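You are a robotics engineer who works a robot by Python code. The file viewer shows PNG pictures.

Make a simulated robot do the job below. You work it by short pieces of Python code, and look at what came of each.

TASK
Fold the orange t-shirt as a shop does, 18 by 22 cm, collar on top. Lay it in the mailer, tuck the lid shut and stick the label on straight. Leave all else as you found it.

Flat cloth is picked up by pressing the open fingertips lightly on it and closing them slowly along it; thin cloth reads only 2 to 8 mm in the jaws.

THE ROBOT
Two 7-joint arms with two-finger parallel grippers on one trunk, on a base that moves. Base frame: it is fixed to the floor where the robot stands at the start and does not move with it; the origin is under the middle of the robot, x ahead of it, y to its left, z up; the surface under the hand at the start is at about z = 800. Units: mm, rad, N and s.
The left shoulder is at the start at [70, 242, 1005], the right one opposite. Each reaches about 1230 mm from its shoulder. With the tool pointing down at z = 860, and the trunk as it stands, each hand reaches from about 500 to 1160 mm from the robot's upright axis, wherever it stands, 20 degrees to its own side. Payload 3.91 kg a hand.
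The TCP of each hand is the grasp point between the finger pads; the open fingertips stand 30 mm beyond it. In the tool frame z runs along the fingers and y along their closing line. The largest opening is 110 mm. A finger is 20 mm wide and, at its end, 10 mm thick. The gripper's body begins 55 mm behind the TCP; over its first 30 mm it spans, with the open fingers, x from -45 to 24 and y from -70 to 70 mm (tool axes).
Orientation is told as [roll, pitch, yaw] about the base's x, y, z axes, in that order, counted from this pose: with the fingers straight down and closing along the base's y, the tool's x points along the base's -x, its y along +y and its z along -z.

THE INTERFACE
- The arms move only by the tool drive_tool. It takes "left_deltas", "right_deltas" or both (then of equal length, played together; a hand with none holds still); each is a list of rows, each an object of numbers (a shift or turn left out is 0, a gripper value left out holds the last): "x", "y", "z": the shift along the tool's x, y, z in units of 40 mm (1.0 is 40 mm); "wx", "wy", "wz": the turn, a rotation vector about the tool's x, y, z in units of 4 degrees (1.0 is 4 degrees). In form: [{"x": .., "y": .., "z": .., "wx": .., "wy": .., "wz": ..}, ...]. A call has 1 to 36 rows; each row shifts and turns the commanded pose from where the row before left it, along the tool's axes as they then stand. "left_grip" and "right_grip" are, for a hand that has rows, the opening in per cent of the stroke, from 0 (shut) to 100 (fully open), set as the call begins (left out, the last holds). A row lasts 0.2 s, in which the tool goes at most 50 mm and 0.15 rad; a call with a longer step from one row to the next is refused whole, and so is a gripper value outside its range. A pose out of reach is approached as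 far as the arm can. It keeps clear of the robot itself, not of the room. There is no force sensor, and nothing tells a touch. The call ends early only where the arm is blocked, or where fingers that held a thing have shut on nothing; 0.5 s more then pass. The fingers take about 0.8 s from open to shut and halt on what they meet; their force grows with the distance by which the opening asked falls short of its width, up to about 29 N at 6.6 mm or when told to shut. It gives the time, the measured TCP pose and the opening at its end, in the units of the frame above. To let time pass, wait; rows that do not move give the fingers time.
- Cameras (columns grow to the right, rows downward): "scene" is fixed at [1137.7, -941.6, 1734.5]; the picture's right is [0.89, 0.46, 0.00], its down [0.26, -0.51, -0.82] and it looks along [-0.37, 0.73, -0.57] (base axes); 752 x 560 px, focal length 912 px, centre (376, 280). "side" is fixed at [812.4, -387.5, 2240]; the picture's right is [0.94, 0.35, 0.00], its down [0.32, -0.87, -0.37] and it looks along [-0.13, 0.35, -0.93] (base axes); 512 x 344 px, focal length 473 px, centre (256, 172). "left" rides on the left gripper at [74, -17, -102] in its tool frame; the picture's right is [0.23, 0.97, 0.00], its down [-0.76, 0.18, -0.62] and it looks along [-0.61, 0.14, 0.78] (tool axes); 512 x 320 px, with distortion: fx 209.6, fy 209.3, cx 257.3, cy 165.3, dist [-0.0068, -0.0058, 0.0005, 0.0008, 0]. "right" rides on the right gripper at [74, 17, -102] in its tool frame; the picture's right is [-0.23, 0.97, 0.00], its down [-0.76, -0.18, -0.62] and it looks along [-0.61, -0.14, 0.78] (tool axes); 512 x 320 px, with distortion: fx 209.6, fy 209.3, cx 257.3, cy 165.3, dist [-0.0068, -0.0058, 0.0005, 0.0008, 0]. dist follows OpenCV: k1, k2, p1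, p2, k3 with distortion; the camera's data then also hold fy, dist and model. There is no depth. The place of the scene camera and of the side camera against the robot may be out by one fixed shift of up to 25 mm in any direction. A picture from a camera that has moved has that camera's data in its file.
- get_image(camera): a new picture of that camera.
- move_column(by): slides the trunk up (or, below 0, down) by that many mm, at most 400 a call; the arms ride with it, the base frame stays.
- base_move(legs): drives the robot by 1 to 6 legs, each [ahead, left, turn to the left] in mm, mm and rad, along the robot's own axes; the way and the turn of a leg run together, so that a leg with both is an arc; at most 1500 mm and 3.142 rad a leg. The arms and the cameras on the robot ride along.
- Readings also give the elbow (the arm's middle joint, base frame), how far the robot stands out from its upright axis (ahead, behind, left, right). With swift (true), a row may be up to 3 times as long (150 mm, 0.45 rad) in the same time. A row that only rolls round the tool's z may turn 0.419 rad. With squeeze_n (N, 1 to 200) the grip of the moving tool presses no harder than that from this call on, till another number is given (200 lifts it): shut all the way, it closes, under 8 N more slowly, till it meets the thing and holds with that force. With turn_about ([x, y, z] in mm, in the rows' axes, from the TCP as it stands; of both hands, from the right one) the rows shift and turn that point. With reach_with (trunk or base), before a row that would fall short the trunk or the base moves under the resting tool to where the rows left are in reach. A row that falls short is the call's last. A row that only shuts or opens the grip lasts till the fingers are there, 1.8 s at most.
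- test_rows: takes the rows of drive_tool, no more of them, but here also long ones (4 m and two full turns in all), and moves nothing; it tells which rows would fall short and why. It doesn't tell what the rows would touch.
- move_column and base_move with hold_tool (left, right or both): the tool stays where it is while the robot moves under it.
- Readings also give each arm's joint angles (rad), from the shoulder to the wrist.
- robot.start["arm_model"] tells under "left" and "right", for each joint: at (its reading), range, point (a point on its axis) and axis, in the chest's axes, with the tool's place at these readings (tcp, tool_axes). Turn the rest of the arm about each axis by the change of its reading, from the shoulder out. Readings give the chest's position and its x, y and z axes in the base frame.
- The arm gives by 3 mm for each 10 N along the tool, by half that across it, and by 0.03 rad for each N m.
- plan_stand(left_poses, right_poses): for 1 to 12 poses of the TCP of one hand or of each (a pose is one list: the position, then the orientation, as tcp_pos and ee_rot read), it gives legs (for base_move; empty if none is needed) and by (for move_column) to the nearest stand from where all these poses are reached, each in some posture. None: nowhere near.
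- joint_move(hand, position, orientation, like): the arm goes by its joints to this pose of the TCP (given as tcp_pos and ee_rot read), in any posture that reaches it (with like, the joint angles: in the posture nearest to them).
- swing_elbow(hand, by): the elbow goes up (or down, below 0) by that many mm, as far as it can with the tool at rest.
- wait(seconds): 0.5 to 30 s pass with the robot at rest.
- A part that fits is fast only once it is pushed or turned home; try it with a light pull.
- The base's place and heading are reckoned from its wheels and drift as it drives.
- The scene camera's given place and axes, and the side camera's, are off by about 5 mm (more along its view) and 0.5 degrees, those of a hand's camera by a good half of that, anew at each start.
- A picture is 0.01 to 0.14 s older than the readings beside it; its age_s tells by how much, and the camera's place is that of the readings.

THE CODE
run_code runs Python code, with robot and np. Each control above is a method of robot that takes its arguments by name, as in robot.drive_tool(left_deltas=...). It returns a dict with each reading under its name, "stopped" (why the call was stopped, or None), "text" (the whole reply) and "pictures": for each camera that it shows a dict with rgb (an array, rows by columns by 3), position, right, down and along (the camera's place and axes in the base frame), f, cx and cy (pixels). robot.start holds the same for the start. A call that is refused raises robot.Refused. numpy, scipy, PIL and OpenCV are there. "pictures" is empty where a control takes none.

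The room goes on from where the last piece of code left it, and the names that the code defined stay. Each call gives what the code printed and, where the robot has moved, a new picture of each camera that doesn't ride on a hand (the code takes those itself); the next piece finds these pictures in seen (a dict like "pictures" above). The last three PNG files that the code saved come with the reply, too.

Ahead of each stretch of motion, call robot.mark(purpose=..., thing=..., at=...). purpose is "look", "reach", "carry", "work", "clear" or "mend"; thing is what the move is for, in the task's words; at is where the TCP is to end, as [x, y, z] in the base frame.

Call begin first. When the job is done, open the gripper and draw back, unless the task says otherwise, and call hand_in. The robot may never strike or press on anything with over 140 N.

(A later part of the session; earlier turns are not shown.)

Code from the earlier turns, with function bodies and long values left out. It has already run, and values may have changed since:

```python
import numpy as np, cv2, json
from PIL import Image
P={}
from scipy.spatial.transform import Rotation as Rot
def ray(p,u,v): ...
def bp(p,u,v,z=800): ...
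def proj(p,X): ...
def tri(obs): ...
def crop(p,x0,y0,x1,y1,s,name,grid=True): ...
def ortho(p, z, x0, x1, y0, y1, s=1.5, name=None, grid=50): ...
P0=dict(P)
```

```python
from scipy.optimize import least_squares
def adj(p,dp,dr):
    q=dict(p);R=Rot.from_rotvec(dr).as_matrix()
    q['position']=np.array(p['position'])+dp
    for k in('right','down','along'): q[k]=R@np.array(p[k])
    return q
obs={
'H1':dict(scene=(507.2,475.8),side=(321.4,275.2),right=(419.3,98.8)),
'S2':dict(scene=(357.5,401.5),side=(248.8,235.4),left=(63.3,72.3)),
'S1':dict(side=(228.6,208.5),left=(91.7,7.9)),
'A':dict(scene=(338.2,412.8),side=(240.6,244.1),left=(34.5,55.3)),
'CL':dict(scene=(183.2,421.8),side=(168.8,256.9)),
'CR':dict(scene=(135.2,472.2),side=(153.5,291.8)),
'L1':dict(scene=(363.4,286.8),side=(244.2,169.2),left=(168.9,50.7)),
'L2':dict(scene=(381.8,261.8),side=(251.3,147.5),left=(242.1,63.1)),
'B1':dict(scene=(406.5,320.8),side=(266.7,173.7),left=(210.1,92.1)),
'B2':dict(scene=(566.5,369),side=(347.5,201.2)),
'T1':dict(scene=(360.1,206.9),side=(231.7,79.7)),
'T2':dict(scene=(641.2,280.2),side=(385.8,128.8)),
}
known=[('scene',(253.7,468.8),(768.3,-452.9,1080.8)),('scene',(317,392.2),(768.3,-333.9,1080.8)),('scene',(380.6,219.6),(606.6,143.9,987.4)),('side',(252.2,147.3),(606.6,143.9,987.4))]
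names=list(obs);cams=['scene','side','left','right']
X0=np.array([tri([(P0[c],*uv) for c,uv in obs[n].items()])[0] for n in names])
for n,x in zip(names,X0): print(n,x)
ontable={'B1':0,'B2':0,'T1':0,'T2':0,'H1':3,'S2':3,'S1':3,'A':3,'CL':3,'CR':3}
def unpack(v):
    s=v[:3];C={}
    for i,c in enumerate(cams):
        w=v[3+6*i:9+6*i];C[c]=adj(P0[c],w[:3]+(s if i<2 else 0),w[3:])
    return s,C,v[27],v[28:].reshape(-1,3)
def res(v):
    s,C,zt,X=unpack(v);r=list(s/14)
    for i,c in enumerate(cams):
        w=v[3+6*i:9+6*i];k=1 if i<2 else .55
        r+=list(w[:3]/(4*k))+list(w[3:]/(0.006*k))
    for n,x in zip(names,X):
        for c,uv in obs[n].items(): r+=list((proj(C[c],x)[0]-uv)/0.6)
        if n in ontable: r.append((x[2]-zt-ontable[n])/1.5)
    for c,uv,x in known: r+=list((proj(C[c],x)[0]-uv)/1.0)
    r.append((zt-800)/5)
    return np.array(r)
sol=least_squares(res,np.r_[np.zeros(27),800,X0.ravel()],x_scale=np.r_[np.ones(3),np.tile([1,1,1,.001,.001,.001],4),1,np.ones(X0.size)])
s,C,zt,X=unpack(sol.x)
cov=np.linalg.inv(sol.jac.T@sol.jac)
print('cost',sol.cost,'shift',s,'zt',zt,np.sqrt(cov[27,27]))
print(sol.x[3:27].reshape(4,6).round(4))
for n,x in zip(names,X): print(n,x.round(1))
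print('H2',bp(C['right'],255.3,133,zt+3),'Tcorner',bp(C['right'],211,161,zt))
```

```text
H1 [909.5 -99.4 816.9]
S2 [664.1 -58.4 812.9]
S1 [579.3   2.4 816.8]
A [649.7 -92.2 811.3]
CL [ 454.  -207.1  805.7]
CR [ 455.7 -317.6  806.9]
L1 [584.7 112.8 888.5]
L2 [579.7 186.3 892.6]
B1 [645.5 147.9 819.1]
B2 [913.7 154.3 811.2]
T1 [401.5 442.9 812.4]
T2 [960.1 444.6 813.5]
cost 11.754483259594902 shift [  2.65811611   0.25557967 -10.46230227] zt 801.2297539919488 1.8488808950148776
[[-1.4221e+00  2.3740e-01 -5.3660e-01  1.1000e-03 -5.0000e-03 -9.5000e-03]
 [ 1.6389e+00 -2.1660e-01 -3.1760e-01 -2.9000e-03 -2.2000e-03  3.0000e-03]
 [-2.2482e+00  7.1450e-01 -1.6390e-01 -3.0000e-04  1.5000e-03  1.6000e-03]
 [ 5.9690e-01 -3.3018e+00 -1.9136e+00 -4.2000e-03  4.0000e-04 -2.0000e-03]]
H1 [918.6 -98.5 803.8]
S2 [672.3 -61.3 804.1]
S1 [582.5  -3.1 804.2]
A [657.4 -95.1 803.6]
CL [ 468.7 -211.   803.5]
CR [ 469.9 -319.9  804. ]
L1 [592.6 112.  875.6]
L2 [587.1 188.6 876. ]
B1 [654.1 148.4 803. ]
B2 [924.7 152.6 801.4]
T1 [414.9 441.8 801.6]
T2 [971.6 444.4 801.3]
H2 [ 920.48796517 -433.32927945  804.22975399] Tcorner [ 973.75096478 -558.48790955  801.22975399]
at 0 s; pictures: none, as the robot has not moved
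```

```python
CAL={}
for i,c in enumerate(cams):
    w=sol.x[3+6*i:9+6*i]
    CAL[c]=(w[:3]+(s if i<2 else 0),w[3:])
def fix(p,c):
    if c in('scene','side'): return adj(p,*CAL[c])
    return p
def sc(X,Y): return (380+X/4-.5,30+Y/4-.5)
def sd(X,Y): return (190+X/6-.5,25+Y/6-.5)
def t2(a,b): return tri([(C['scene'],*sc(*a)),(C['side'],*sd(*b))])
print('front right top outer',t2((764,1230),(963,1025)))
print('front left top outer',t2((953,868),(1110,565)))
print('back right top outer',t2((110,1043),(463,858)))
print('back left top outer',t2((378,720),(645,415)))
print('inner floor back left',t2((366,845),(632,487)))
print('dust flap left top outer',t2((449,201),(706,88)))
print('dust flap right top outer',t2((80,560),(446,722)))
print('tuck top left',t2((398,72),(680,88)))
print('printer', bp(C['side'],*sd(262,932),801), bp(C['side'],*sd(78,884),801))
for q in [(135,637),(60,835),(255,872),(325,692),(165,680),(118,808)]: print(q,bp(C['side'],*sd(*q),875).round(1))
# lid plane: points on it
for nm,q in dict(hingeR=(128,1030),hingeL=(368,745),topcreaseR=(152,430),topcreaseL=(405,195),tuckR=(155,300),tuckR2=(185,258),tuckL=(398,72),dustRo=(80,560),dustRi=(143,460),dustRmid=(73,800),dustRlow=(105,1015),dustLo=(449,201)).items():
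    o,d=ray(C['scene'],*sc(*q))
    for xx in(655,): print(nm,(o+d*(xx-o[0])/d[0]).round(1))
```

```text
front right top outer (array([922.8, 148.9, 866.5]), [0.6, 0.6])
front left top outer (array([922.6, 430.2, 865.6]), [0.3, 0.3])
back right top outer (array([653.9, 145. , 867.5]), [0.5, 0.5])
back left top outer (array([657. , 427.9, 869.1]), [0.3, 0.3])
inner floor back left (array([658.7, 417.7, 807.5]), [1.0, 1.0])
dust flap left top outer (array([ 655.1,  469. , 1104.7]), [1.6, 1.6])
dust flap right top outer (array([ 652.3,  110.8, 1101.9]), [0.2, 0.2])
tuck top left (array([ 653.8,  403.2, 1184.3]), [0.5, 0.5])
printer [559.07551034  92.18841166 801.        ] [455.52017194  82.88899652 801.        ]
(135, 637) [447.3 199.5 875. ]
(60, 835) [454.8  80.4 875. ]
(255, 872) [556.9  96.8 875. ]
(325, 692) [553.6 205.  875. ]
(165, 680) [471.9 181.7 875. ]
(118, 808) [477.1 105.  875. ]
hingeR [655.  161.1 864. ]
hingeL [655.  423.6 857.5]
topcreaseR [ 655.   164.5 1130.1]
topcreaseL [ 655.   417.7 1126.6]
tuckR [ 655.   163.2 1181.6]
tuckR2 [ 655.   188.8 1187.6]
tuckL [ 655.   398.4 1186.1]
dustRo [ 655.   104.7 1105.4]
dustRi [ 655.   157.3 1121.3]
dustRmid [ 655.   103.2 1005.8]
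dustRlow [655.  137.9 886.1]
dustLo [ 655.   474.2 1102.9]
at 0 s; pictures: none, as the robot has not moved
```

```python
AM=robot.start['arm_model']
R0=np.diag([-1.,1,-1])
def rpy2R(r): return Rot.from_euler('xyz',r).as_matrix()@R0
def R2rpy(R): return Rot.from_matrix(R@R0.T).as_euler('xyz')
def RX(d): return Rot.from_euler('x',d,degrees=True).as_matrix()
def RY(d): return Rot.from_euler('y',d,degrees=True).as_matrix()
def RZ(d): return Rot.from_euler('z',d,degrees=True).as_matrix()
def fk(h,q,ch):
    m=AM[h];R=np.eye(3);t=np.zeros(3);pts=[];axs=[]
    for i in range(7):
        a=np.array(m['axis'][i]);a=a/np.linalg.norm(a);p=np.array(m['point'][i])
        pts.append(R@p+t);axs.append(R@a)
        Ri=Rot.from_rotvec(a*(q[i]-m['at'][i])).as_matrix()
        t=R@(p-Ri@p)+t;R=R@Ri
    tcp=R@np.array(m['tcp'])+t;Rt=R@np.array(m['tool_axes']).T
    cp,cR=ch
    return cR@tcp+cp,cR@Rt,np.array(pts)@cR.T+cp,np.array(axs)@cR.T
def chest(r): return np.array(r['chest position']),np.array(r['chest axes']).T
def ikstep(h,q,ch,p,R,n=12,null=None):
    q=np.array(q,float);rg=np.array(AM[h]['range'])
    for _ in range(n):
        t,Rt,pts,axs=fk(h,q,ch)
        e=np.r_[(p-t)/1000,Rot.from_matrix(R@Rt.T).as_rotvec()*.3]
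        J=np.vstack([np.cross(axs,(t-pts)/1000).T,axs.T*.3])
        dq=J.T@np.linalg.solve(J@J.T+1e-5*np.eye(6),e)
        q=np.clip(q+np.clip(dq,-.3,.3),rg[:,0],rg[:,1])
        if np.linalg.norm(e)<2e-4: break
    return q,np.linalg.norm(e)*1000
def seg_d(a,b,c,d):
    A=np.linspace(a,b,25)[:,None];B=np.linspace(c,d,25)[None]
    return np.linalg.norm(A-B,axis=2).min()
LIDPTS=np.array([[655,y,z] for y in np.linspace(104,474,20) for z in np.linspace(880,1110,12)]+[[655,y,z] for y in np.linspace(163,420,15) for z in (1140,1165,1187)])
def lid_d(pts,tcp):
    S=np.vstack([np.linspace(pts[1],pts[3],20),np.linspace(pts[3],pts[5],25),np.linspace(pts[5],tcp,8)[:6]])
    return np.linalg.norm(S[:,None]-LIDPTS[None],axis=2).min()
def interp(p0,Ra,p1,Rb,n):
    rv=Rot.from_matrix(Rb@Ra.T).as_rotvec()
    return [(np.array(p0)+(np.array(p1)-np.array(p0))*k/n,Rot.from_rotvec(rv*k/n).as_matrix()@Ra) for k in range(1,n+1)]
def sim(keysL,keysR,q0,ch,verbose=True):
    q={h:np.array(q0[h]) for h in q0}
    for kl,kr in zip(keysL,keysR):
        out={};md=1e9;ml=1e9
        path={h:interp(*fk(h,q[h],ch)[:2],*k,8) for h,k in(('left',kl),('right',kr))}
        for i in range(8):
            for h in path:
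                q[h],e=ikstep(h,q[h],ch,*path[h][i]);t,Rt,pts,_=fk(h,q[h],ch);out[h]=(t,pts,e)
            L,Rr=out['left'],out['right']
            dd=min(seg_d(a,b,c,d) for a,b in((L[1][3],L[1][5]),(L[1][5],L[0])) for c,d in((Rr[1][3],Rr[1][5]),(Rr[1][5],Rr[0])))
            md=min(md,dd);ml=min(ml,lid_d(L[1],L[0]),lid_d(Rr[1],Rr[0]))
        if verbose:
            print('arms %.0f lid %.0f'%(md,ml))
            for h in out: print('   ',h,out[h][0].round(),'err %.0f'%out[h][2],'elbow',out[h][1][3].round(),q[h].round(2))
    return q
st=robot.start;ch0=chest(st);q0={h:st[h+'_joint angles'] for h in('left','right')}
for h in q0: print(fk(h,q0[h],ch0)[0],fk(h,q0[h],ch0)[2][[1,3,5]].round())
for yl,yr in((90,90),(-90,90),(-90,-90)):
  print('=== yaw',yl,yr)
  ch=(ch0[0]+[0,-265,250],ch0[1])
  def O(yaw,t): return RX(t)@RZ(yaw)@R0
  KL=[([598,-38,900],O(yl,0)),([598,-38,831],O(yl,0)),([598,-175,950],O(yl,25)),([598,-313,840],O(yl,50)),([598,-493,900],O(yl,0)),([598,-493,831],O(yl,0)),([598,-355,950],O(yl,-25)),([598,-218,840],O(yl,-50))]
  KR=[([890,-112,900],O(yr,0)),([890,-112,831],O(yr,0)),([890,-175,880],O(yr,25)),([890,-239,840],O(yr,50)),([890,-419,900],O(yr,0)),([890,-419,831],O(yr,0)),([890,-355,880],O(yr,-25)),([890,-292,840],O(yr,-50))]
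  sim(KL,KR,q0,ch)
```

```text
[ 598.16748025  208.69220617 1023.55023904] [[  70.  242. 1005.]
 [ 392.  659. 1134.]
 [ 596.  209. 1214.]]
[ 758.82957399 -388.27160411 1118.3069105 ] [[  70. -243. 1005.]
 [ 342. -656. 1226.]
 [ 757. -388. 1308.]]
=== yaw 90 90
arms 282 lid 110
    left [598. -38. 900.] err 0 elbow [ 408.  401. 1237.] [ 1.55  0.96 -1.91  2.17  1.36 -1.29  2.81]
    right [ 890. -112.  900.] err 203 elbow [ 609. -512. 1196.] [ 1.47  0.08 -1.75  1.1  -1.57  1.36 -3.  ]
arms 281 lid 108
    left [598. -38. 831.] err 0 elbow [ 417.  391. 1206.] [ 1.47  0.93 -1.95  2.11  1.27 -1.21  2.82]
    right [ 890. -112.  831.] err 210 elbow [ 604. -497. 1166.] [ 1.42  0.05 -1.82  1.04 -1.57  1.28 -3.  ]
arms 231 lid 103
    left [ 598. -175.  950.] err 30 elbow [ 543.  236. 1198.] [ 1.46  0.57 -1.72  2.08  1.37 -1.87  3.  ]
    right [ 890. -175.  880.] err 248 elbow [ 574. -640. 1105.] [ 1.28  0.31 -1.48  1.27 -1.57  1.14 -3.  ]
arms 108 lid 78
    left [ 597. -318.  835.] err 71 elbow [ 603.    0. 1162.] [ 1.43  0.11 -1.98  1.7   1.43 -2.01  3.  ]
    right [ 890. -239.  840.] err 352 elbow [ 480. -671.  940.] [ 0.87  0.36 -0.93  1.28 -1.57  1.15 -3.  ]
arms 114 lid 110
    left [ 598. -493.  900.] err 4 elbow [508. -25. 936.] [ 0.92  0.06 -1.21  1.74  0.94 -1.93  3.  ]
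    right [ 890. -419.  900.] err 255 elbow [ 547. -762. 1215.] [ 1.5   0.55 -1.78  1.41 -1.59  1.32 -3.  ]
arms 168 lid 197
    left [ 598. -493.  831.] err 0 elbow [490. -17. 912.] [ 0.87  0.08 -1.26  1.69  0.87 -1.84  2.98]
    right [ 890. -419.  831.] err 258 elbow [ 554. -744. 1200.] [ 1.48  0.52 -1.89  1.35 -1.57  1.2  -3.  ]
arms 183 lid 184
    left [ 598. -355.  950.] err 0 elbow [443. 146. 900.] [ 0.77  0.37 -0.95  2.06  1.08 -1.65  2.89]
    right [ 890. -355.  880.] err 206 elbow [ 601. -615. 1278.] [ 1.65  0.26 -2.13  1.29 -1.58  1.45 -3.  ]
arms 229 lid 162
    left [ 598. -218.  840.] err 0 elbow [267. 287. 856.] [ 0.4   0.65 -0.72  2.05  1.34 -1.16  2.41]
    right [ 890. -292.  840.] err 199 elbow [ 609. -453. 1241.] [ 1.59 -0.05 -2.35  1.03 -1.57  1.68 -3.  ]
=== yaw -90 90
arms 282 lid 110
    left [598. -38. 900.] err 0 elbow [ 402.  405. 1217.] [ 1.49  0.97 -1.83  2.17  1.34 -1.33 -0.34]
    right [ 890. -112.  900.] err 203 elbow [ 609. -512. 1196.] [ 1.47  0.08 -1.75  1.1  -1.57  1.36 -3.  ]
arms 281 lid 110
    left [598. -38. 831.] err 0 elbow [ 409.  395. 1187.] [ 1.41  0.94 -1.87  2.11  1.25 -1.26 -0.34]
    right [ 890. -112.  831.] err 210 elbow [ 604. -497. 1166.] [ 1.42  0.05 -1.82  1.04 -1.57  1.28 -3.  ]
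arms 231 lid 106
    left [ 598. -175.  950.] err 0 elbow [ 551.  227. 1249.] [ 1.58  0.54 -1.86  2.08  1.43 -1.76 -0.02]
    right [ 890. -175.  880.] err 248 elbow [ 574. -640. 1105.] [ 1.28  0.31 -1.48  1.27 -1.57  1.14 -3.  ]
arms 108 lid 83
    left [ 598. -313.  840.] err 0 elbow [ 606.   -7. 1178.] [ 1.46  0.09 -2.02  1.69  1.47 -2.01  0.1 ]
    right [ 890. -239.  840.] err 352 elbow [ 480. -671.  940.] [ 0.87  0.36 -0.93  1.28 -1.57  1.15 -3.  ]
arms 115 lid 118
    left [ 598. -493.  900.] err 0 elbow [ 600.    5. 1143.] [ 1.37  0.12 -1.68  1.74  1.35 -1.48  0.08]
    right [ 890. -419.  900.] err 255 elbow [ 547. -762. 1215.] [ 1.5   0.55 -1.78  1.41 -1.59  1.32 -3.  ]
arms 168 lid 118
    left [ 598. -493.  831.] err 0 elbow [ 591.    0. 1107.] [ 1.3   0.11 -1.73  1.69  1.28 -1.42  0.06]
    right [ 890. -419.  831.] err 258 elbow [ 554. -744. 1200.] [ 1.48  0.52 -1.89  1.35 -1.57  1.2  -3.  ]
arms 183 lid 75
    left [ 598. -355.  950.] err 0 elbow [ 536.  222. 1124.] [ 1.29  0.54 -1.54  2.06  1.34 -1.15 -0.06]
    right [ 890. -355.  880.] err 206 elbow [ 601. -615. 1278.] [ 1.65  0.26 -2.13  1.29 -1.58  1.45 -3.  ]
arms 229 lid 112
    left [ 598. -218.  840.] err 0 elbow [ 384.  371. 1053.] [ 0.99  0.88 -1.48  2.05  1.57 -0.65 -0.66]
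    right [ 890. -292.  840.] err 199 elbow [ 609. -453. 1241.] [ 1.59 -0.05 -2.35  1.03 -1.57  1.68 -3.  ]
=== yaw -90 -90
arms 280 lid 110
    left [598. -38. 900.] err 0 elbow [ 402.  405. 1217.] [ 1.49  0.97 -1.83  2.17  1.34 -1.33 -0.34]
    right [ 890. -112.  900.] err 0 elbow [ 608. -464. 1307.] [ 1.71 -0.03 -2.2   1.1  -1.12  1.09 -0.6 ]
arms 279 lid 110
    left [598. -38. 831.] err 0 elbow [ 409.  395. 1187.] [ 1.41  0.94 -1.87  2.11  1.25 -1.26 -0.34]
    right [ 890. -112.  831.] err 0 elbow [ 609. -451. 1260.] [ 1.62 -0.05 -2.23  1.04 -1.14  1.04 -0.62]
arms 227 lid 106
    left [ 598. -175.  950.] err 0 elbow [ 551.  227. 1249.] [ 1.58  0.54 -1.86  2.08  1.43 -1.76 -0.02]
    right [ 890. -175.  880.] err 0 elbow [ 602. -611. 1254.] [ 1.6   0.25 -2.04  1.27 -1.06  0.8  -0.8 ]
arms 174 lid 83
    left [ 598. -313.  840.] err 0 elbow [ 606.   -7. 1178.] [ 1.46  0.09 -2.02  1.69  1.47 -2.01  0.1 ]
    right [ 890. -239.  840.] err 0 elbow [ 553. -717. 1126.] [ 1.32  0.46 -1.73  1.28 -0.85  0.72 -1.23]
arms 179 lid 118
    left [ 598. -493.  900.] err 0 elbow [ 600.    5. 1143.] [ 1.37  0.12 -1.68  1.74  1.35 -1.48  0.08]
    right [ 890. -419.  900.] err 0 elbow [ 566. -711. 1335.] [ 1.78  0.44 -2.25  1.41 -1.25  1.03 -0.76]
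arms 193 lid 118
    left [ 598. -493.  831.] err 0 elbow [ 591.    0. 1107.] [ 1.3   0.11 -1.73  1.69  1.28 -1.42  0.06]
    right [ 890. -419.  831.] err 0 elbow [ 576. -698. 1293.] [ 1.69  0.41 -2.27  1.35 -1.28  0.97 -0.76]
arms 201 lid 75
    left [ 598. -355.  950.] err 0 elbow [ 536.  222. 1124.] [ 1.29  0.54 -1.54  2.06  1.34 -1.15 -0.06]
    right [ 890. -355.  880.] err 0 elbow [ 602. -563. 1343.] [ 1.79  0.15 -2.4   1.29 -1.34  1.27 -0.57]
arms 224 lid 112
    left [ 598. -218.  840.] err 0 elbow [ 384.  371. 1053.] [ 0.99  0.88 -1.48  2.05  1.57 -0.65 -0.66]
    right [ 890. -292.  840.] err 0 elbow [ 603. -413. 1274.] [ 1.66 -0.14 -2.54  1.03 -1.37  1.56 -0.54]
at 0 s; pictures: none, as the robot has not moved
```

```python
from scipy.interpolate import PchipInterpolator, CubicSpline
from scipy.spatial.transform import Slerp
CMD={};LAST=[robot.start]
def meas(h,r=None):
    r=r or LAST[0]; return np.array(r[h+'_tcp_pos'],float),rpy2R(r[h+'_ee_rot'])
def sync(hs=('left','right')):
    for h in hs: CMD[h]=meas(h)
sync()
def status(r=None):
    r=r or LAST[0]
    print('t',r['t'],'stopped',r['stopped'],'base',r['robot x, y, heading'],'chest',r['chest position'])
    for h in('left','right'):
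        p,R=meas(h,r);e=p-CMD[h][0];er=Rot.from_matrix(R@CMD[h][1].T).as_rotvec(degrees=True)
        print(' ',h,p,r[h+'_ee_rot'],'gap',r[h+'_finger_gap'],'| off cmd',e.round(1),er.round(1),'| elbow',r[h+'_elbow'],r[h+'_joint angles'])
def torows(h,poses):
    p,R=CMD[h];rows=[]
    for p1,R1 in poses:
        d=R.T@(np.array(p1)-p)/40;w=Rot.from_matrix(R.T@R1).as_rotvec(degrees=True)/4
        rows.append(dict(x=float(d[0]),y=float(d[1]),z=float(d[2]),wx=float(w[0]),wy=float(w[1]),wz=float(w[2])));p,R=np.array(p1,float),R1
    return rows
def ease(n,k=1.0):
    t=np.arange(1,n+1)/n
    # trapezoid-like ease
    return (1-k)*t+k*(3*t*t-2*t**3)
def path(h,keys,n,k=0.6,ts=None):
    ks=[CMD[h]]+[(np.array(p,float),R) for p,R in keys]
    Pp=np.array([p for p,R in ks])
    if ts is None:
        d=[max(np.linalg.norm(a[0]-b[0]),300*Rot.from_matrix(a[1].T@b[1]).magnitude(),1e-3) for a,b in zip(ks,ks[1:])]
        ts=np.r_[0,np.cumsum(d)]
    else: ts=np.r_[0,ts]
    ts=ts/ts[-1];u=np.clip(ease(n,k),0,1)
    pp=PchipInterpolator(ts,Pp)(u);rr=Slerp(ts,Rot.from_matrix([R for p,R in ks]))(u).as_matrix()
    return list(zip(pp,rr))
def drive(L=None,R=None,lg=None,rg=None,test=False,quiet=False,**kw):
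    a={}
    if L is not None: a['left_deltas']=torows('left',L)
    if R is not None: a['right_deltas']=torows('right',R)
    if test:
        r=robot.test_rows(**a);print(r['text']);return r
    if lg is not None: a['left_grip']=lg/1.1
    if rg is not None: a['right_grip']=rg/1.1
    r=robot.drive_tool(**a,**kw);LAST[0]=r
    if L is not None: CMD['left']=(np.array(L[-1][0],float),L[-1][1])
    if R is not None: CMD['right']=(np.array(R[-1][0],float),R[-1][1])
    if r['stopped']: print('STOPPED',r['text'])
    if not quiet: status()
    return r
def hold(h,n=1): return [CMD[h]]*n
def img(c): return fix(robot.get_image(camera=c)['pictures'][c],c)
def save(p,name,s=2):
    im=Image.fromarray(p['rgb']);im.resize((int(im.width*s),int(im.height*s)),Image.LANCZOS).save(name)
def pair(name='hands.png',s=1.6):
    a,b=img('left'),img('right')
    im=Image.fromarray(np.hstack([a['rgb'],b['rgb']]));im.resize((int(im.width*s),int(im.height*s)),Image.LANCZOS).save(name);return a,b
robot.mark(purpose='reach',thing='orange t-shirt',at=[545,235,1010])
drive(L=path('left',[([545,235,1010],RZ(-15)@R0)],4))
r=robot.move_column(by=280,hold_tool='both');LAST[0]=r;status()
robot.mark(purpose='reach',thing='orange t-shirt',at=[535,-45,1010])
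r=robot.base_move(legs=[[-10,-280,0]],hold_tool='right');LAST[0]=r;status();print(r['text'])
```

```text
t 2.0 stopped None base [0.1, -0.8, -0.0] chest [8.1, -0.3, 1004.0]
  left [ 543.2  235.9 1011.5] [0.004, -0.002, -0.262] gap 110.0 | off cmd [-1.8  0.9  1.5] [ 0.2 -0.2 -0. ] | elbow [351.0, 693.0, 1115.0] [1.937, 1.049, -1.52, 2.276, 1.943, -1.728, 0.998]
  right [ 768.1 -388.6 1110.7] [0.0, 0.002, 0.0] gap 110.0 | off cmd [-0.2  0.3 -0.1] [0.  0.1 0. ] | elbow [342.0, -656.0, 1226.0] [2.299, 0.929, -2.016, 1.637, -1.15, 1.698, -2.503]
t 6.8 stopped None base [0.1, -0.8, -0.0] chest [10.7, -0.5, 1281.3]
  left [ 543.3  236.  1010.5] [0.002, -0.002, -0.262] gap 110.0 | off cmd [-1.7  1.   0.5] [ 0.1 -0.1 -0. ] | elbow [361.0, 700.0, 1283.0] [1.602, 1.072, -1.791, 2.354, 1.435, -1.422, 1.03]
  right [ 768.1 -388.5 1110.3] [0.002, 0.002, 0.0] gap 110.0 | off cmd [-0.2  0.4 -0.5] [ 0.1  0.1 -0. ] | elbow [364.0, -680.0, 1409.0] [2.044, 0.997, -2.149, 1.806, -1.367, 1.344, -2.429]
t 12.9 stopped None base [-7.5, -275.8, -0.003] chest [4.4, -274.6, 1283.7]
  left [ 536.8  -40.3 1010.9] [0.002, -0.002, -0.265] gap 110.0 | off cmd [  -8.2 -275.3    0.9] [ 0.1 -0.1 -0.2] | elbow [356.0, 423.0, 1285.0] [1.602, 1.07, -1.792, 2.356, 1.431, -1.422, 1.031]
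  right [ 770.7 -386.  1110.7] [0.0, 0.002, -0.004] gap 110.0 | off cmd [ 2.4  2.9 -0.1] [ 0.   0.1 -0.2] | elbow [500.0, -792.0, 1450.0] [1.967, 0.586, -2.053, 1.789, -1.299, 1.26, -2.061]
t: 12.9
left_tcp_pos: [536.8, -40.3, 1010.9]
left_ee_rot: [0.002, -0.002, -0.265]
left_finger_gap: 110.0
left_joint angles: [1.602, 1.07, -1.792, 2.356, 1.431, -1.422, 1.031]
left_elbow: [356.0, 423.0, 1285.0]
right_tcp_pos: [770.7, -386.0, 1110.7]
right_ee_rot: [0.0, 0.002, -0.004]
right_finger_gap: 110.0
right_joint angles: [1.967, 0.586, -2.053, 1.789, -1.299, 1.26, -2.061]
right_elbow: [500.0, -792.0, 1450.0]
trunk travel left (down, up): [-729.0, 211.0]
robot x, y, heading: [-7.5, -275.8, -0.003]
stands out: [840.0, 270.0, 780.0, 610.0]
chest position: [4.4, -274.6, 1283.7]
chest axes: [[1.0, -0.0031, -0.0092], [0.003, 1.0, -0.0011], [0.0092, 0.0011, 1.0]]
at 13 s; pictures: scene, side
```

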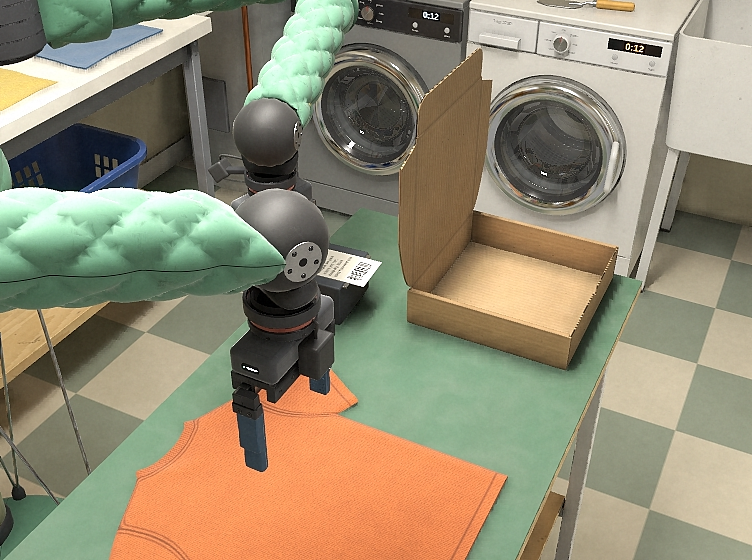

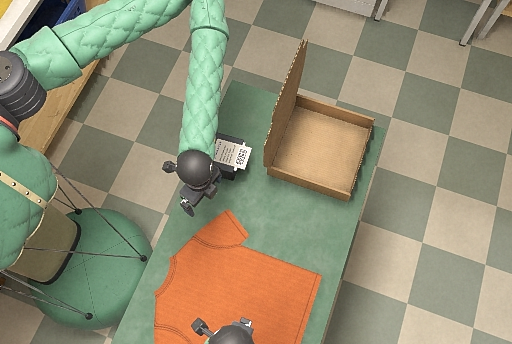

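```python
sync()
def O(t,yaw=-90): return RX(t)@RZ(yaw)@R0
L=path('left',[([598,-38,885],O(0))],16);Rr=path('right',[([850,-190,985],RZ(-65)@R0),([885,-111,885],O(0))],16)
drive(L,Rr,test=True)
robot.mark(purpose='reach',thing='orange t-shirt',at=[598,-38,831])
drive(L,Rr,lg=46,rg=46)
a,b=pair()
ortho(a,804,480,760,-200,60,3,'a.png',grid=20);ortho(b,804,760,1000,-280,-20,3,'b.png',grid=20)
```

```text
every row is in reach
t 17.2 stopped None base [-7.5, -275.7, -0.003] chest [6.3, -271.2, 1283.6]
  left [598.1 -39.7 885.4] [-0.002, -0.002, -1.569] gap 45.9 | off cmd [ 0.1 -1.7  0.4] [-0.1  0.1  0.1] | elbow [400.0, 390.0, 1250.0] [1.508, 0.963, -1.932, 2.15, 1.295, -1.248, -0.326]
  right [ 884.4 -111.5  886.6] [0.002, 0.003, -1.566] gap 45.6 | off cmd [-0.6 -0.5  1.6] [ 0.2 -0.1  0.3] | elbow [602.0, -475.0, 1308.0] [1.653, -0.028, -2.171, 1.098, -1.196, 1.073, -0.572]
at 17 s; pictures: scene, side, hands.png, a.png, b.png
```

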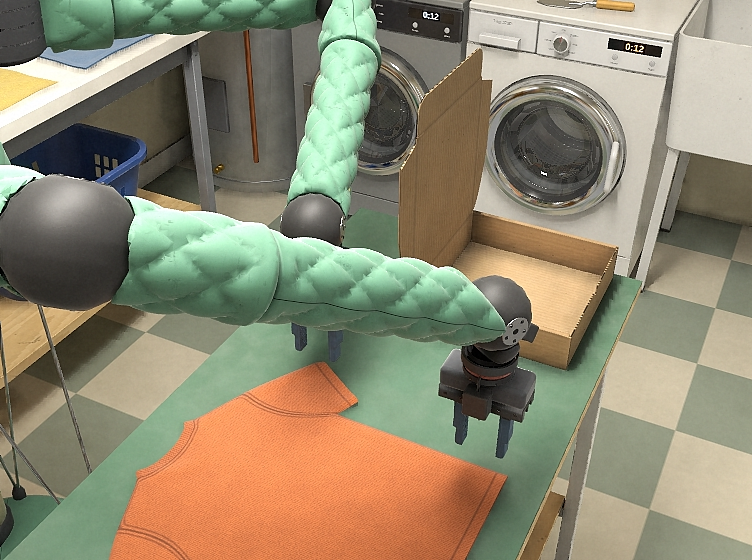

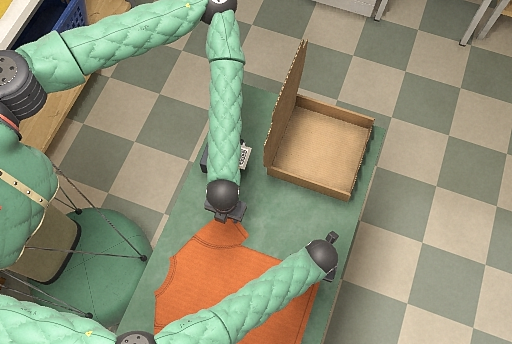

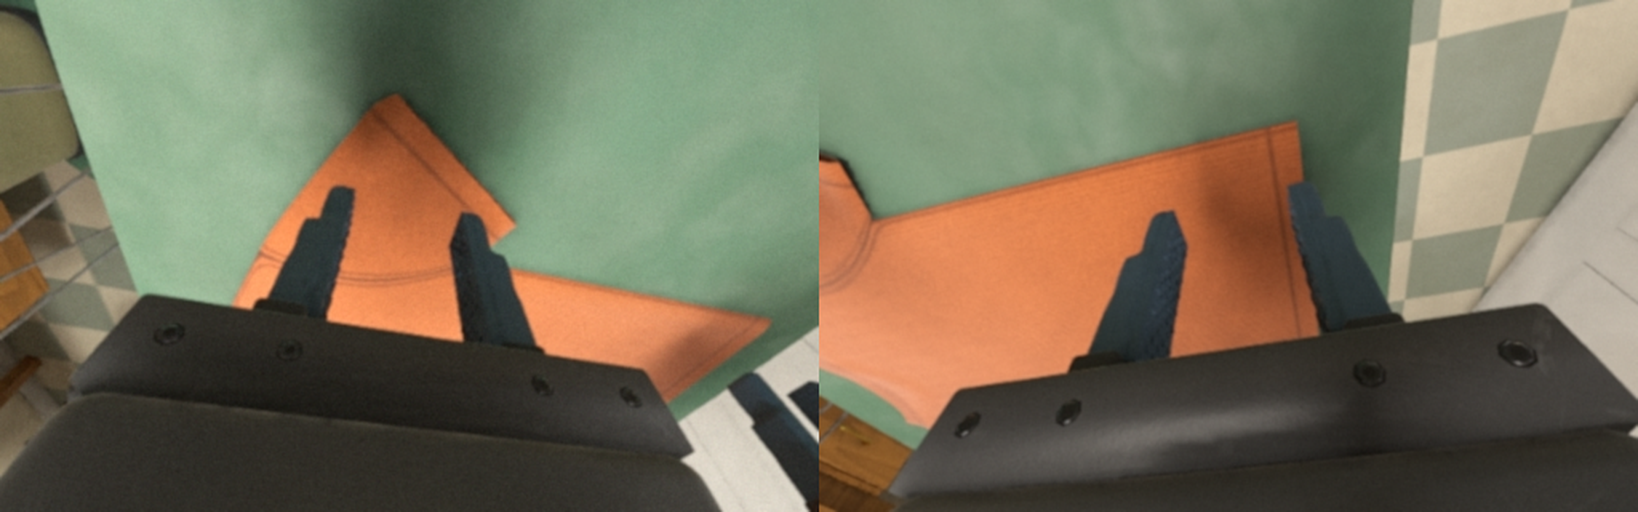

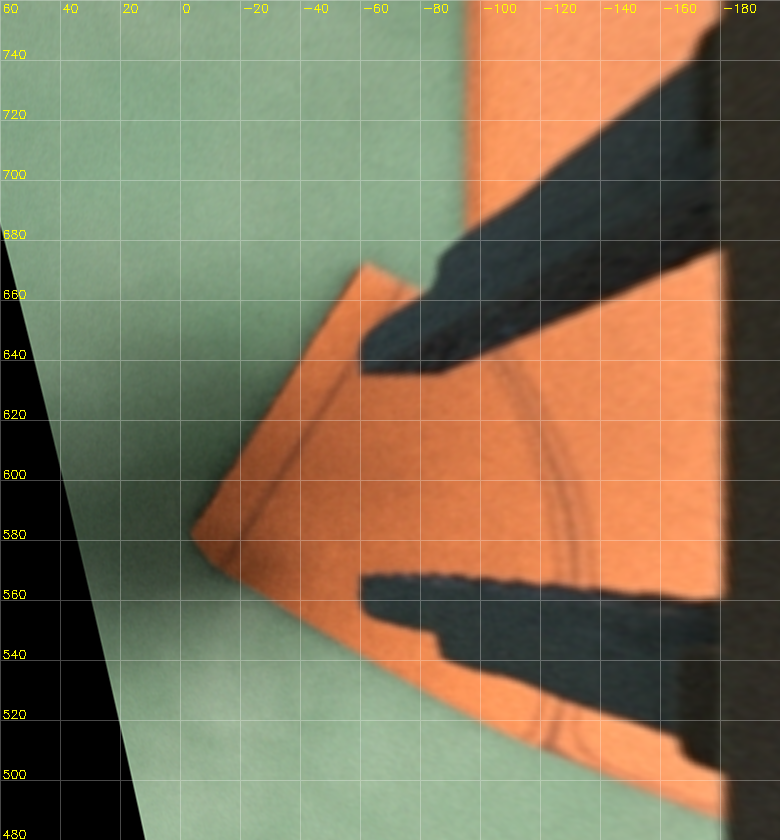

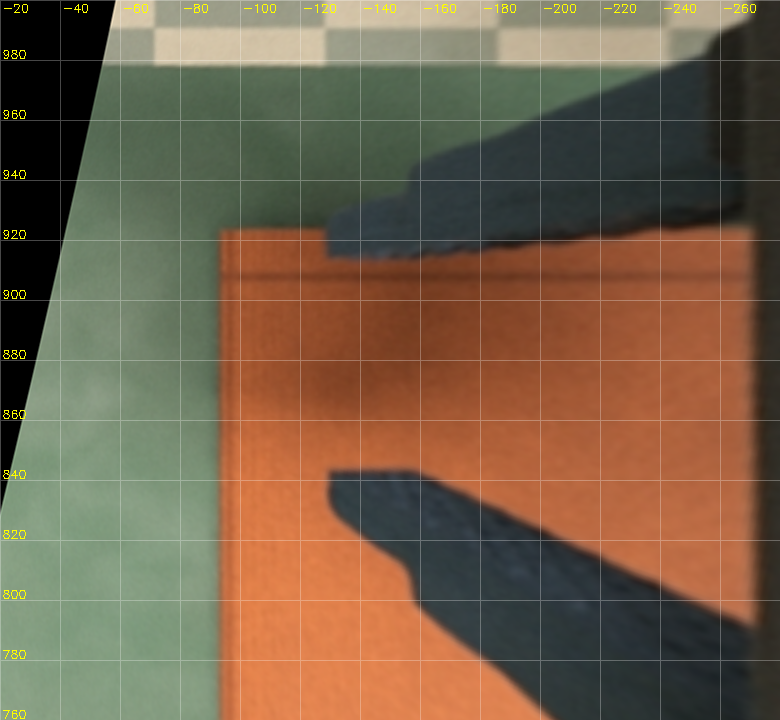

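```python
L=path('left',[([598,-37,830.5],O(0))],6,k=1);Rr=path('right',[([888,-108,830],O(0))],6,k=1)
drive(L,Rr)
a,b=pair()
```

```text
t 18.9 stopped None base [-7.5, -275.7, -0.003] chest [5.6, -271.2, 1285.8]
  left [598.4 -38.8 832.6] [0.002, -0.002, -1.569] gap 45.9 | off cmd [ 0.4 -1.8  2.1] [-0.1 -0.1  0.1] | elbow [406.0, 382.0, 1225.0] [1.431, 0.939, -1.951, 2.098, 1.222, -1.194, -0.321]
  right [ 887.2 -108.7  833.1] [0.004, 0.002, -1.566] gap 45.6 | off cmd [-0.8 -0.7  3.1] [ 0.1 -0.2  0.3] | elbow [600.0, -457.0, 1269.0] [1.58, -0.061, -2.199, 1.019, -1.208, 1.04, -0.599]
at 19 s; pictures: scene, side, hands.png
```

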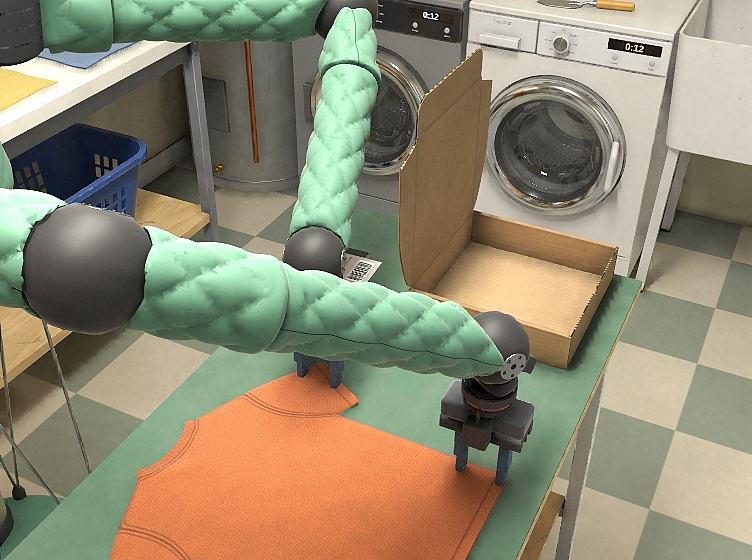

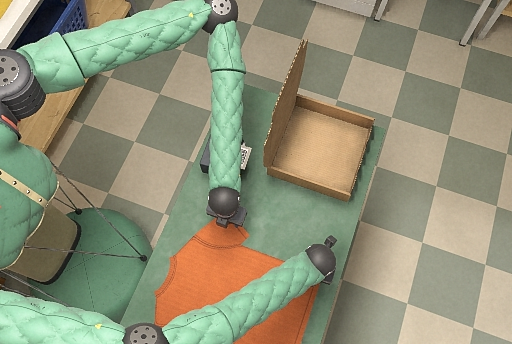

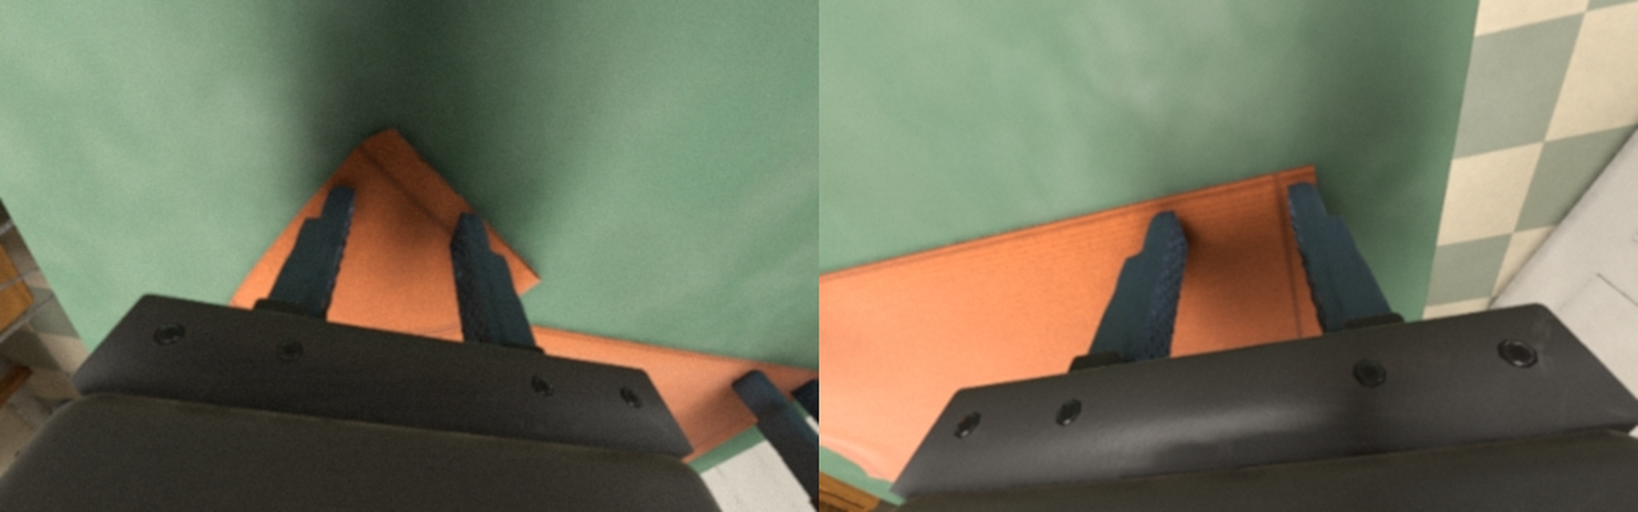

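```python
robot.mark(purpose='work',thing='orange t-shirt',at=[598,-50,865])
Rr=path('right',[([868,-108,830],O(0))],3,k=0);Rr+=[Rr[-1]]*5
drive(hold('left',8),Rr,lg=0,rg=0,squeeze_n=7)
a,b=pair()
```

```text
t 21.0 stopped None base [-7.5, -275.7, -0.003] chest [5.5, -271.4, 1285.7]
  left [598.4 -39.  832.5] [0.003, -0.002, -1.571] gap 20.4 | off cmd [ 0.4 -2.   2. ] [-0.1 -0.2 -0. ] | elbow [406.0, 382.0, 1224.0] [1.429, 0.941, -1.95, 2.1, 1.216, -1.194, -0.323]
  right [ 866.5 -108.3  833. ] [0.002, 0.0, -1.567] gap 16.6 | off cmd [-1.5 -0.3  3. ] [ 0.  -0.1  0.2] | elbow [601.0, -466.0, 1279.0] [1.599, -0.045, -2.206, 1.093, -1.225, 1.021, -0.543]
at 21 s; pictures: scene, side, hands.png
```

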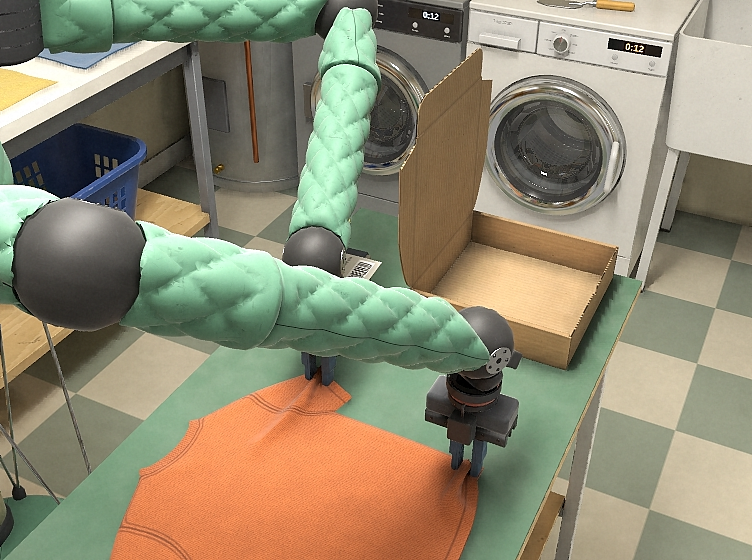

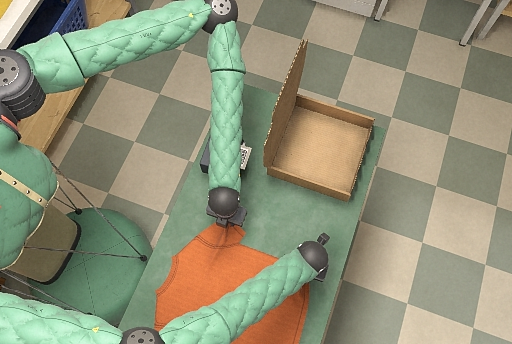

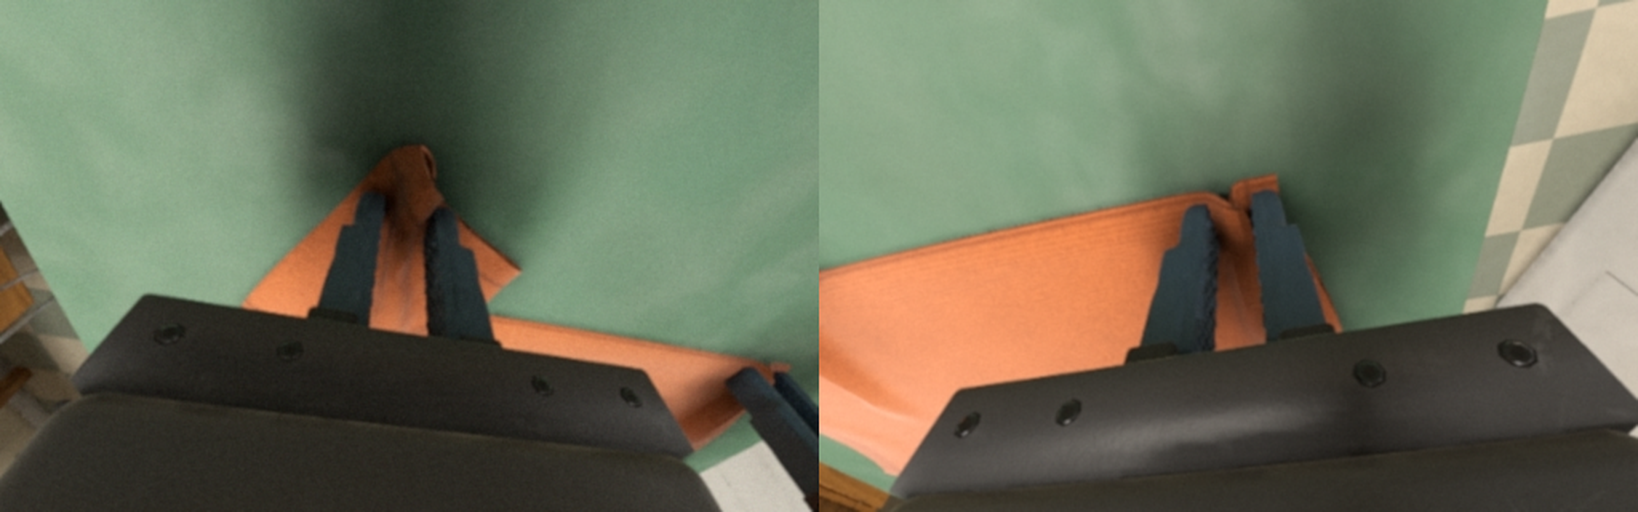

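```python
drive(hold('left',1),hold('right',1),lg=0,rg=0,squeeze_n=25)
a,b=pair()
```

```text
t 22.7 stopped None base [-7.5, -275.7, -0.003] chest [5.4, -271.3, 1285.7]
  left [598.7 -39.1 832.6] [0.004, -0.004, -1.573] gap 3.6 | off cmd [ 0.7 -2.1  2.1] [-0.2 -0.2 -0.1] | elbow [406.0, 382.0, 1224.0] [1.429, 0.941, -1.95, 2.098, 1.218, -1.192, -0.325]
  right [ 866.  -108.6  833.1] [0.005, 0.0, -1.566] gap 3.5 | off cmd [-2.  -0.6  3.1] [ 0.  -0.3  0.3] | elbow [601.0, -466.0, 1280.0] [1.599, -0.045, -2.208, 1.096, -1.229, 1.018, -0.541]
at 23 s; pictures: scene, side, hands.png
```

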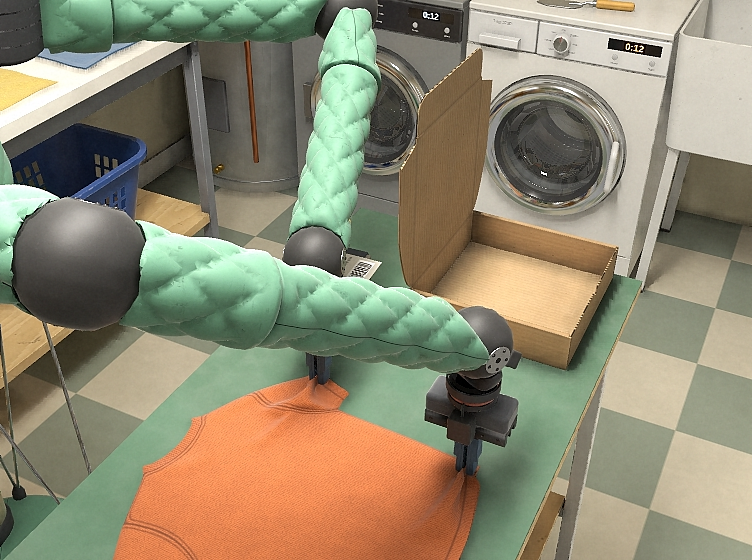

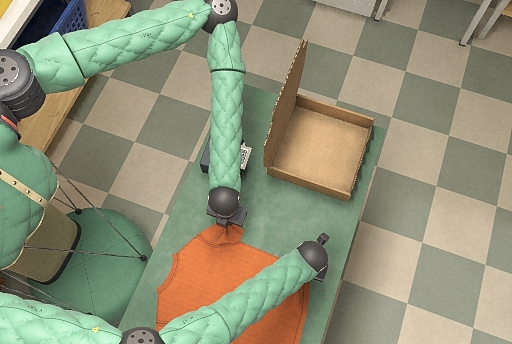

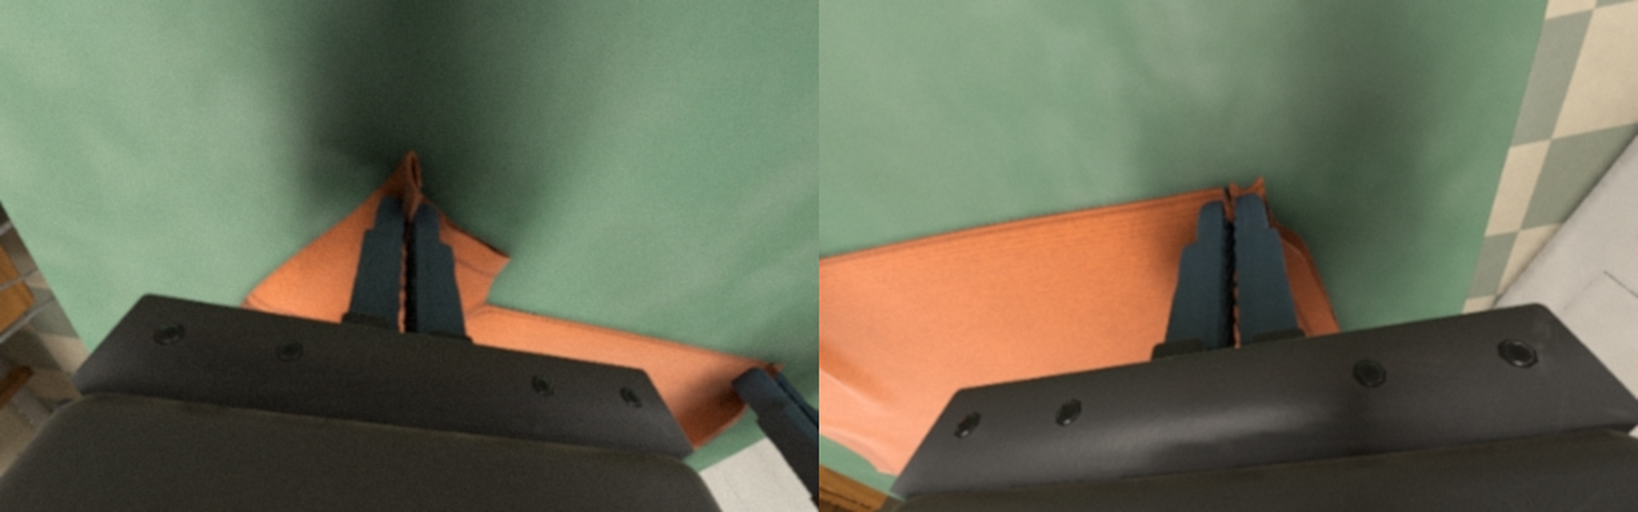

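```python
def top(name='top.png',z=805,x0=420,x1=980,y0=-560,y1=40,s=1.3):
    A=ortho(img('scene'),z,x0,x1,y0,y1,s,'t1.png');B=ortho(img('side'),z,x0,x1,y0,y1,s,'t2.png')
    Image.fromarray(np.hstack([np.array(Image.open('t1.png')),np.array(Image.open('t2.png'))])).save(name)
    import os;os.remove('t1.png');os.remove('t2.png')
top()
```

```text
at 23 s; pictures: top.png
```

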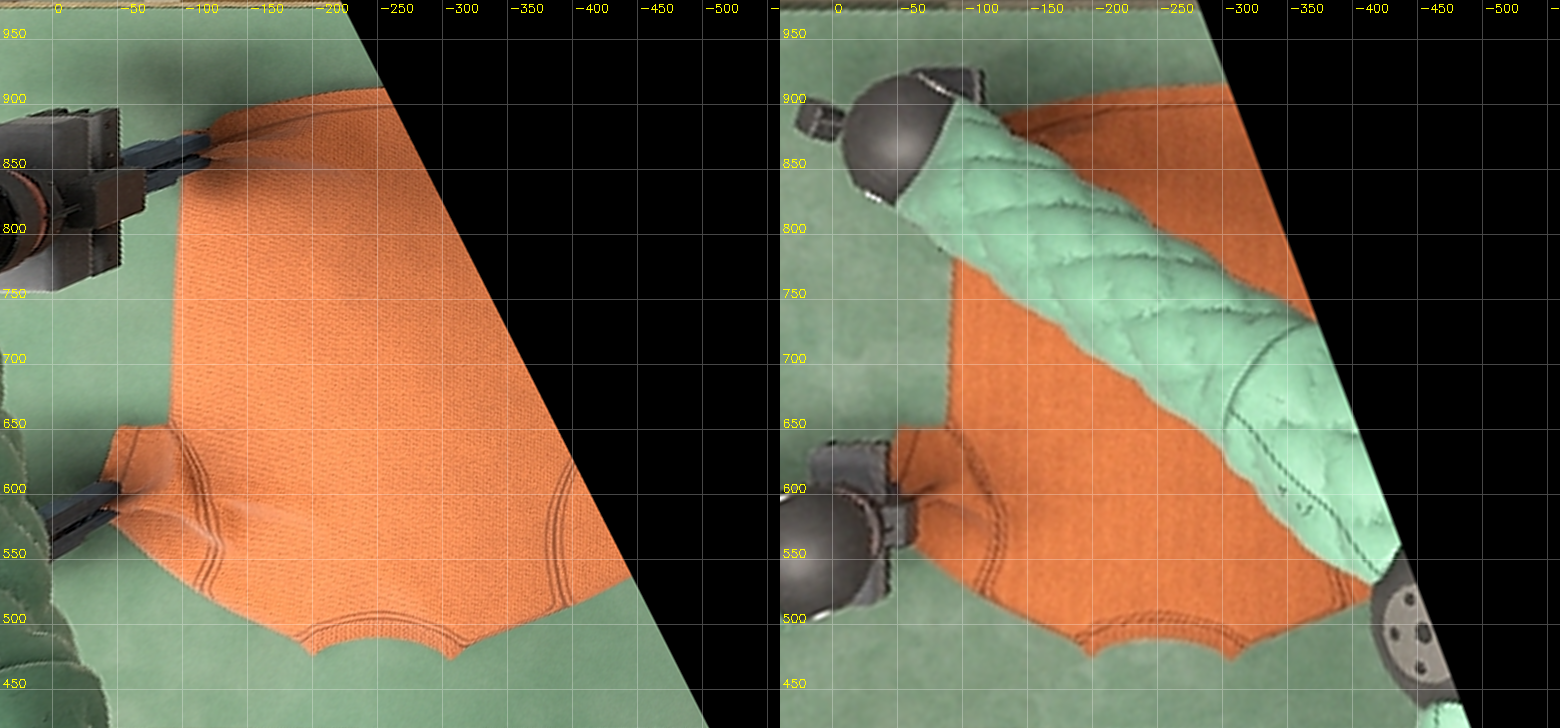

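```python
def arc(p0,p1,th0,th1,n,tilt,hk=0.8,zend=20,sgn=1,yaw=-90,k=0.3,t0=0):
    # p0,p1: pinch xy at start and end; returns TCP poses
    p0=np.array(p0,float);p1=np.array(p1,float);r=np.linalg.norm(p1-p0)/2;out=[]
    for u in ease(n,k):
        th=np.radians(th0+(th1-th0)*u);f=th/np.pi
        w=0.5*(1-np.cos(th))*0.7+0.3*f
        xy=p0+(p1-p0)*w;z=809+hk*r*np.sin(th)+zend*f
        R=O(sgn*(t0+(tilt-t0)*min(1,f/0.8)),yaw)
        out.append((np.r_[xy,z]-22*R[:,2],R))
    return out
aL=dict(p0=(598,-37),p1=(604,-299),tilt=62);aR=dict(p0=(868,-108),p1=(872,-239),tilt=62)
L=arc(th0=0,th1=180,n=24,**aL);Rr=arc(th0=0,th1=180,n=24,**aR)
drive(L,Rr,test=True)
r=LAST[0];_=sim(L[3::4],Rr[3::4],{h:r[h+'_joint angles'] for h in('left','right')},chest(r))
```

```text
every row is in reach
arms 256 lid 115
    left [598. -61. 878.] err 0 elbow [ 454.  349. 1243.] [ 1.5   0.84 -1.96  2.11  1.25 -1.41 -0.23]
    right [ 868. -122.  856.] err 0 elbow [ 608. -517. 1274.] [ 1.58  0.06 -2.13  1.16 -1.19  0.91 -0.61]
arms 241 lid 119
    left [ 599. -111.  922.] err 0 elbow [ 517.  274. 1269.] [ 1.57  0.66 -1.97  2.09  1.32 -1.65 -0.09]
    right [ 869. -149.  879.] err 0 elbow [ 601. -595. 1260.] [ 1.55  0.21 -2.02  1.26 -1.14  0.79 -0.73]
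arms 214 lid 114
    left [ 601. -182.  941.] err 0 elbow [ 575.  162. 1279.] [ 1.59  0.42 -1.99  1.99  1.43 -1.87  0.02]
    right [ 870. -187.  889.] err 0 elbow [ 578. -673. 1212.] [ 1.45  0.36 -1.86  1.32 -1.04  0.71 -0.93]
arms 177 lid 116
    left [ 603. -252.  923.] err 0 elbow [ 606.   35. 1276.] [ 1.59  0.18 -2.08  1.81  1.54 -2.01  0.09]
    right [ 871. -224.  879.] err 0 elbow [ 542. -725. 1137.] [ 1.27  0.47 -1.65  1.32 -0.88  0.7  -1.21]
arms 149 lid 172
    left [ 604. -299.  881.] err 0 elbow [ 608.  -66. 1270.] [ 1.58 -0.01 -2.22  1.65  1.63 -2.01  0.09]
    right [ 872. -249.  859.] err 0 elbow [ 514. -740. 1084.] [ 1.14  0.49 -1.51  1.28 -0.77  0.74 -1.41]
arms 147 lid 237
    left [ 604. -318.  839.] err 0 elbow [ 604.  -92. 1236.] [ 1.52 -0.06 -2.24  1.56  1.6  -1.99  0.08]
    right [ 872. -258.  839.] err 0 elbow [ 509. -740. 1073.] [ 1.12  0.49 -1.5   1.25 -0.77  0.76 -1.45]
at 23 s; pictures: scene, side
```

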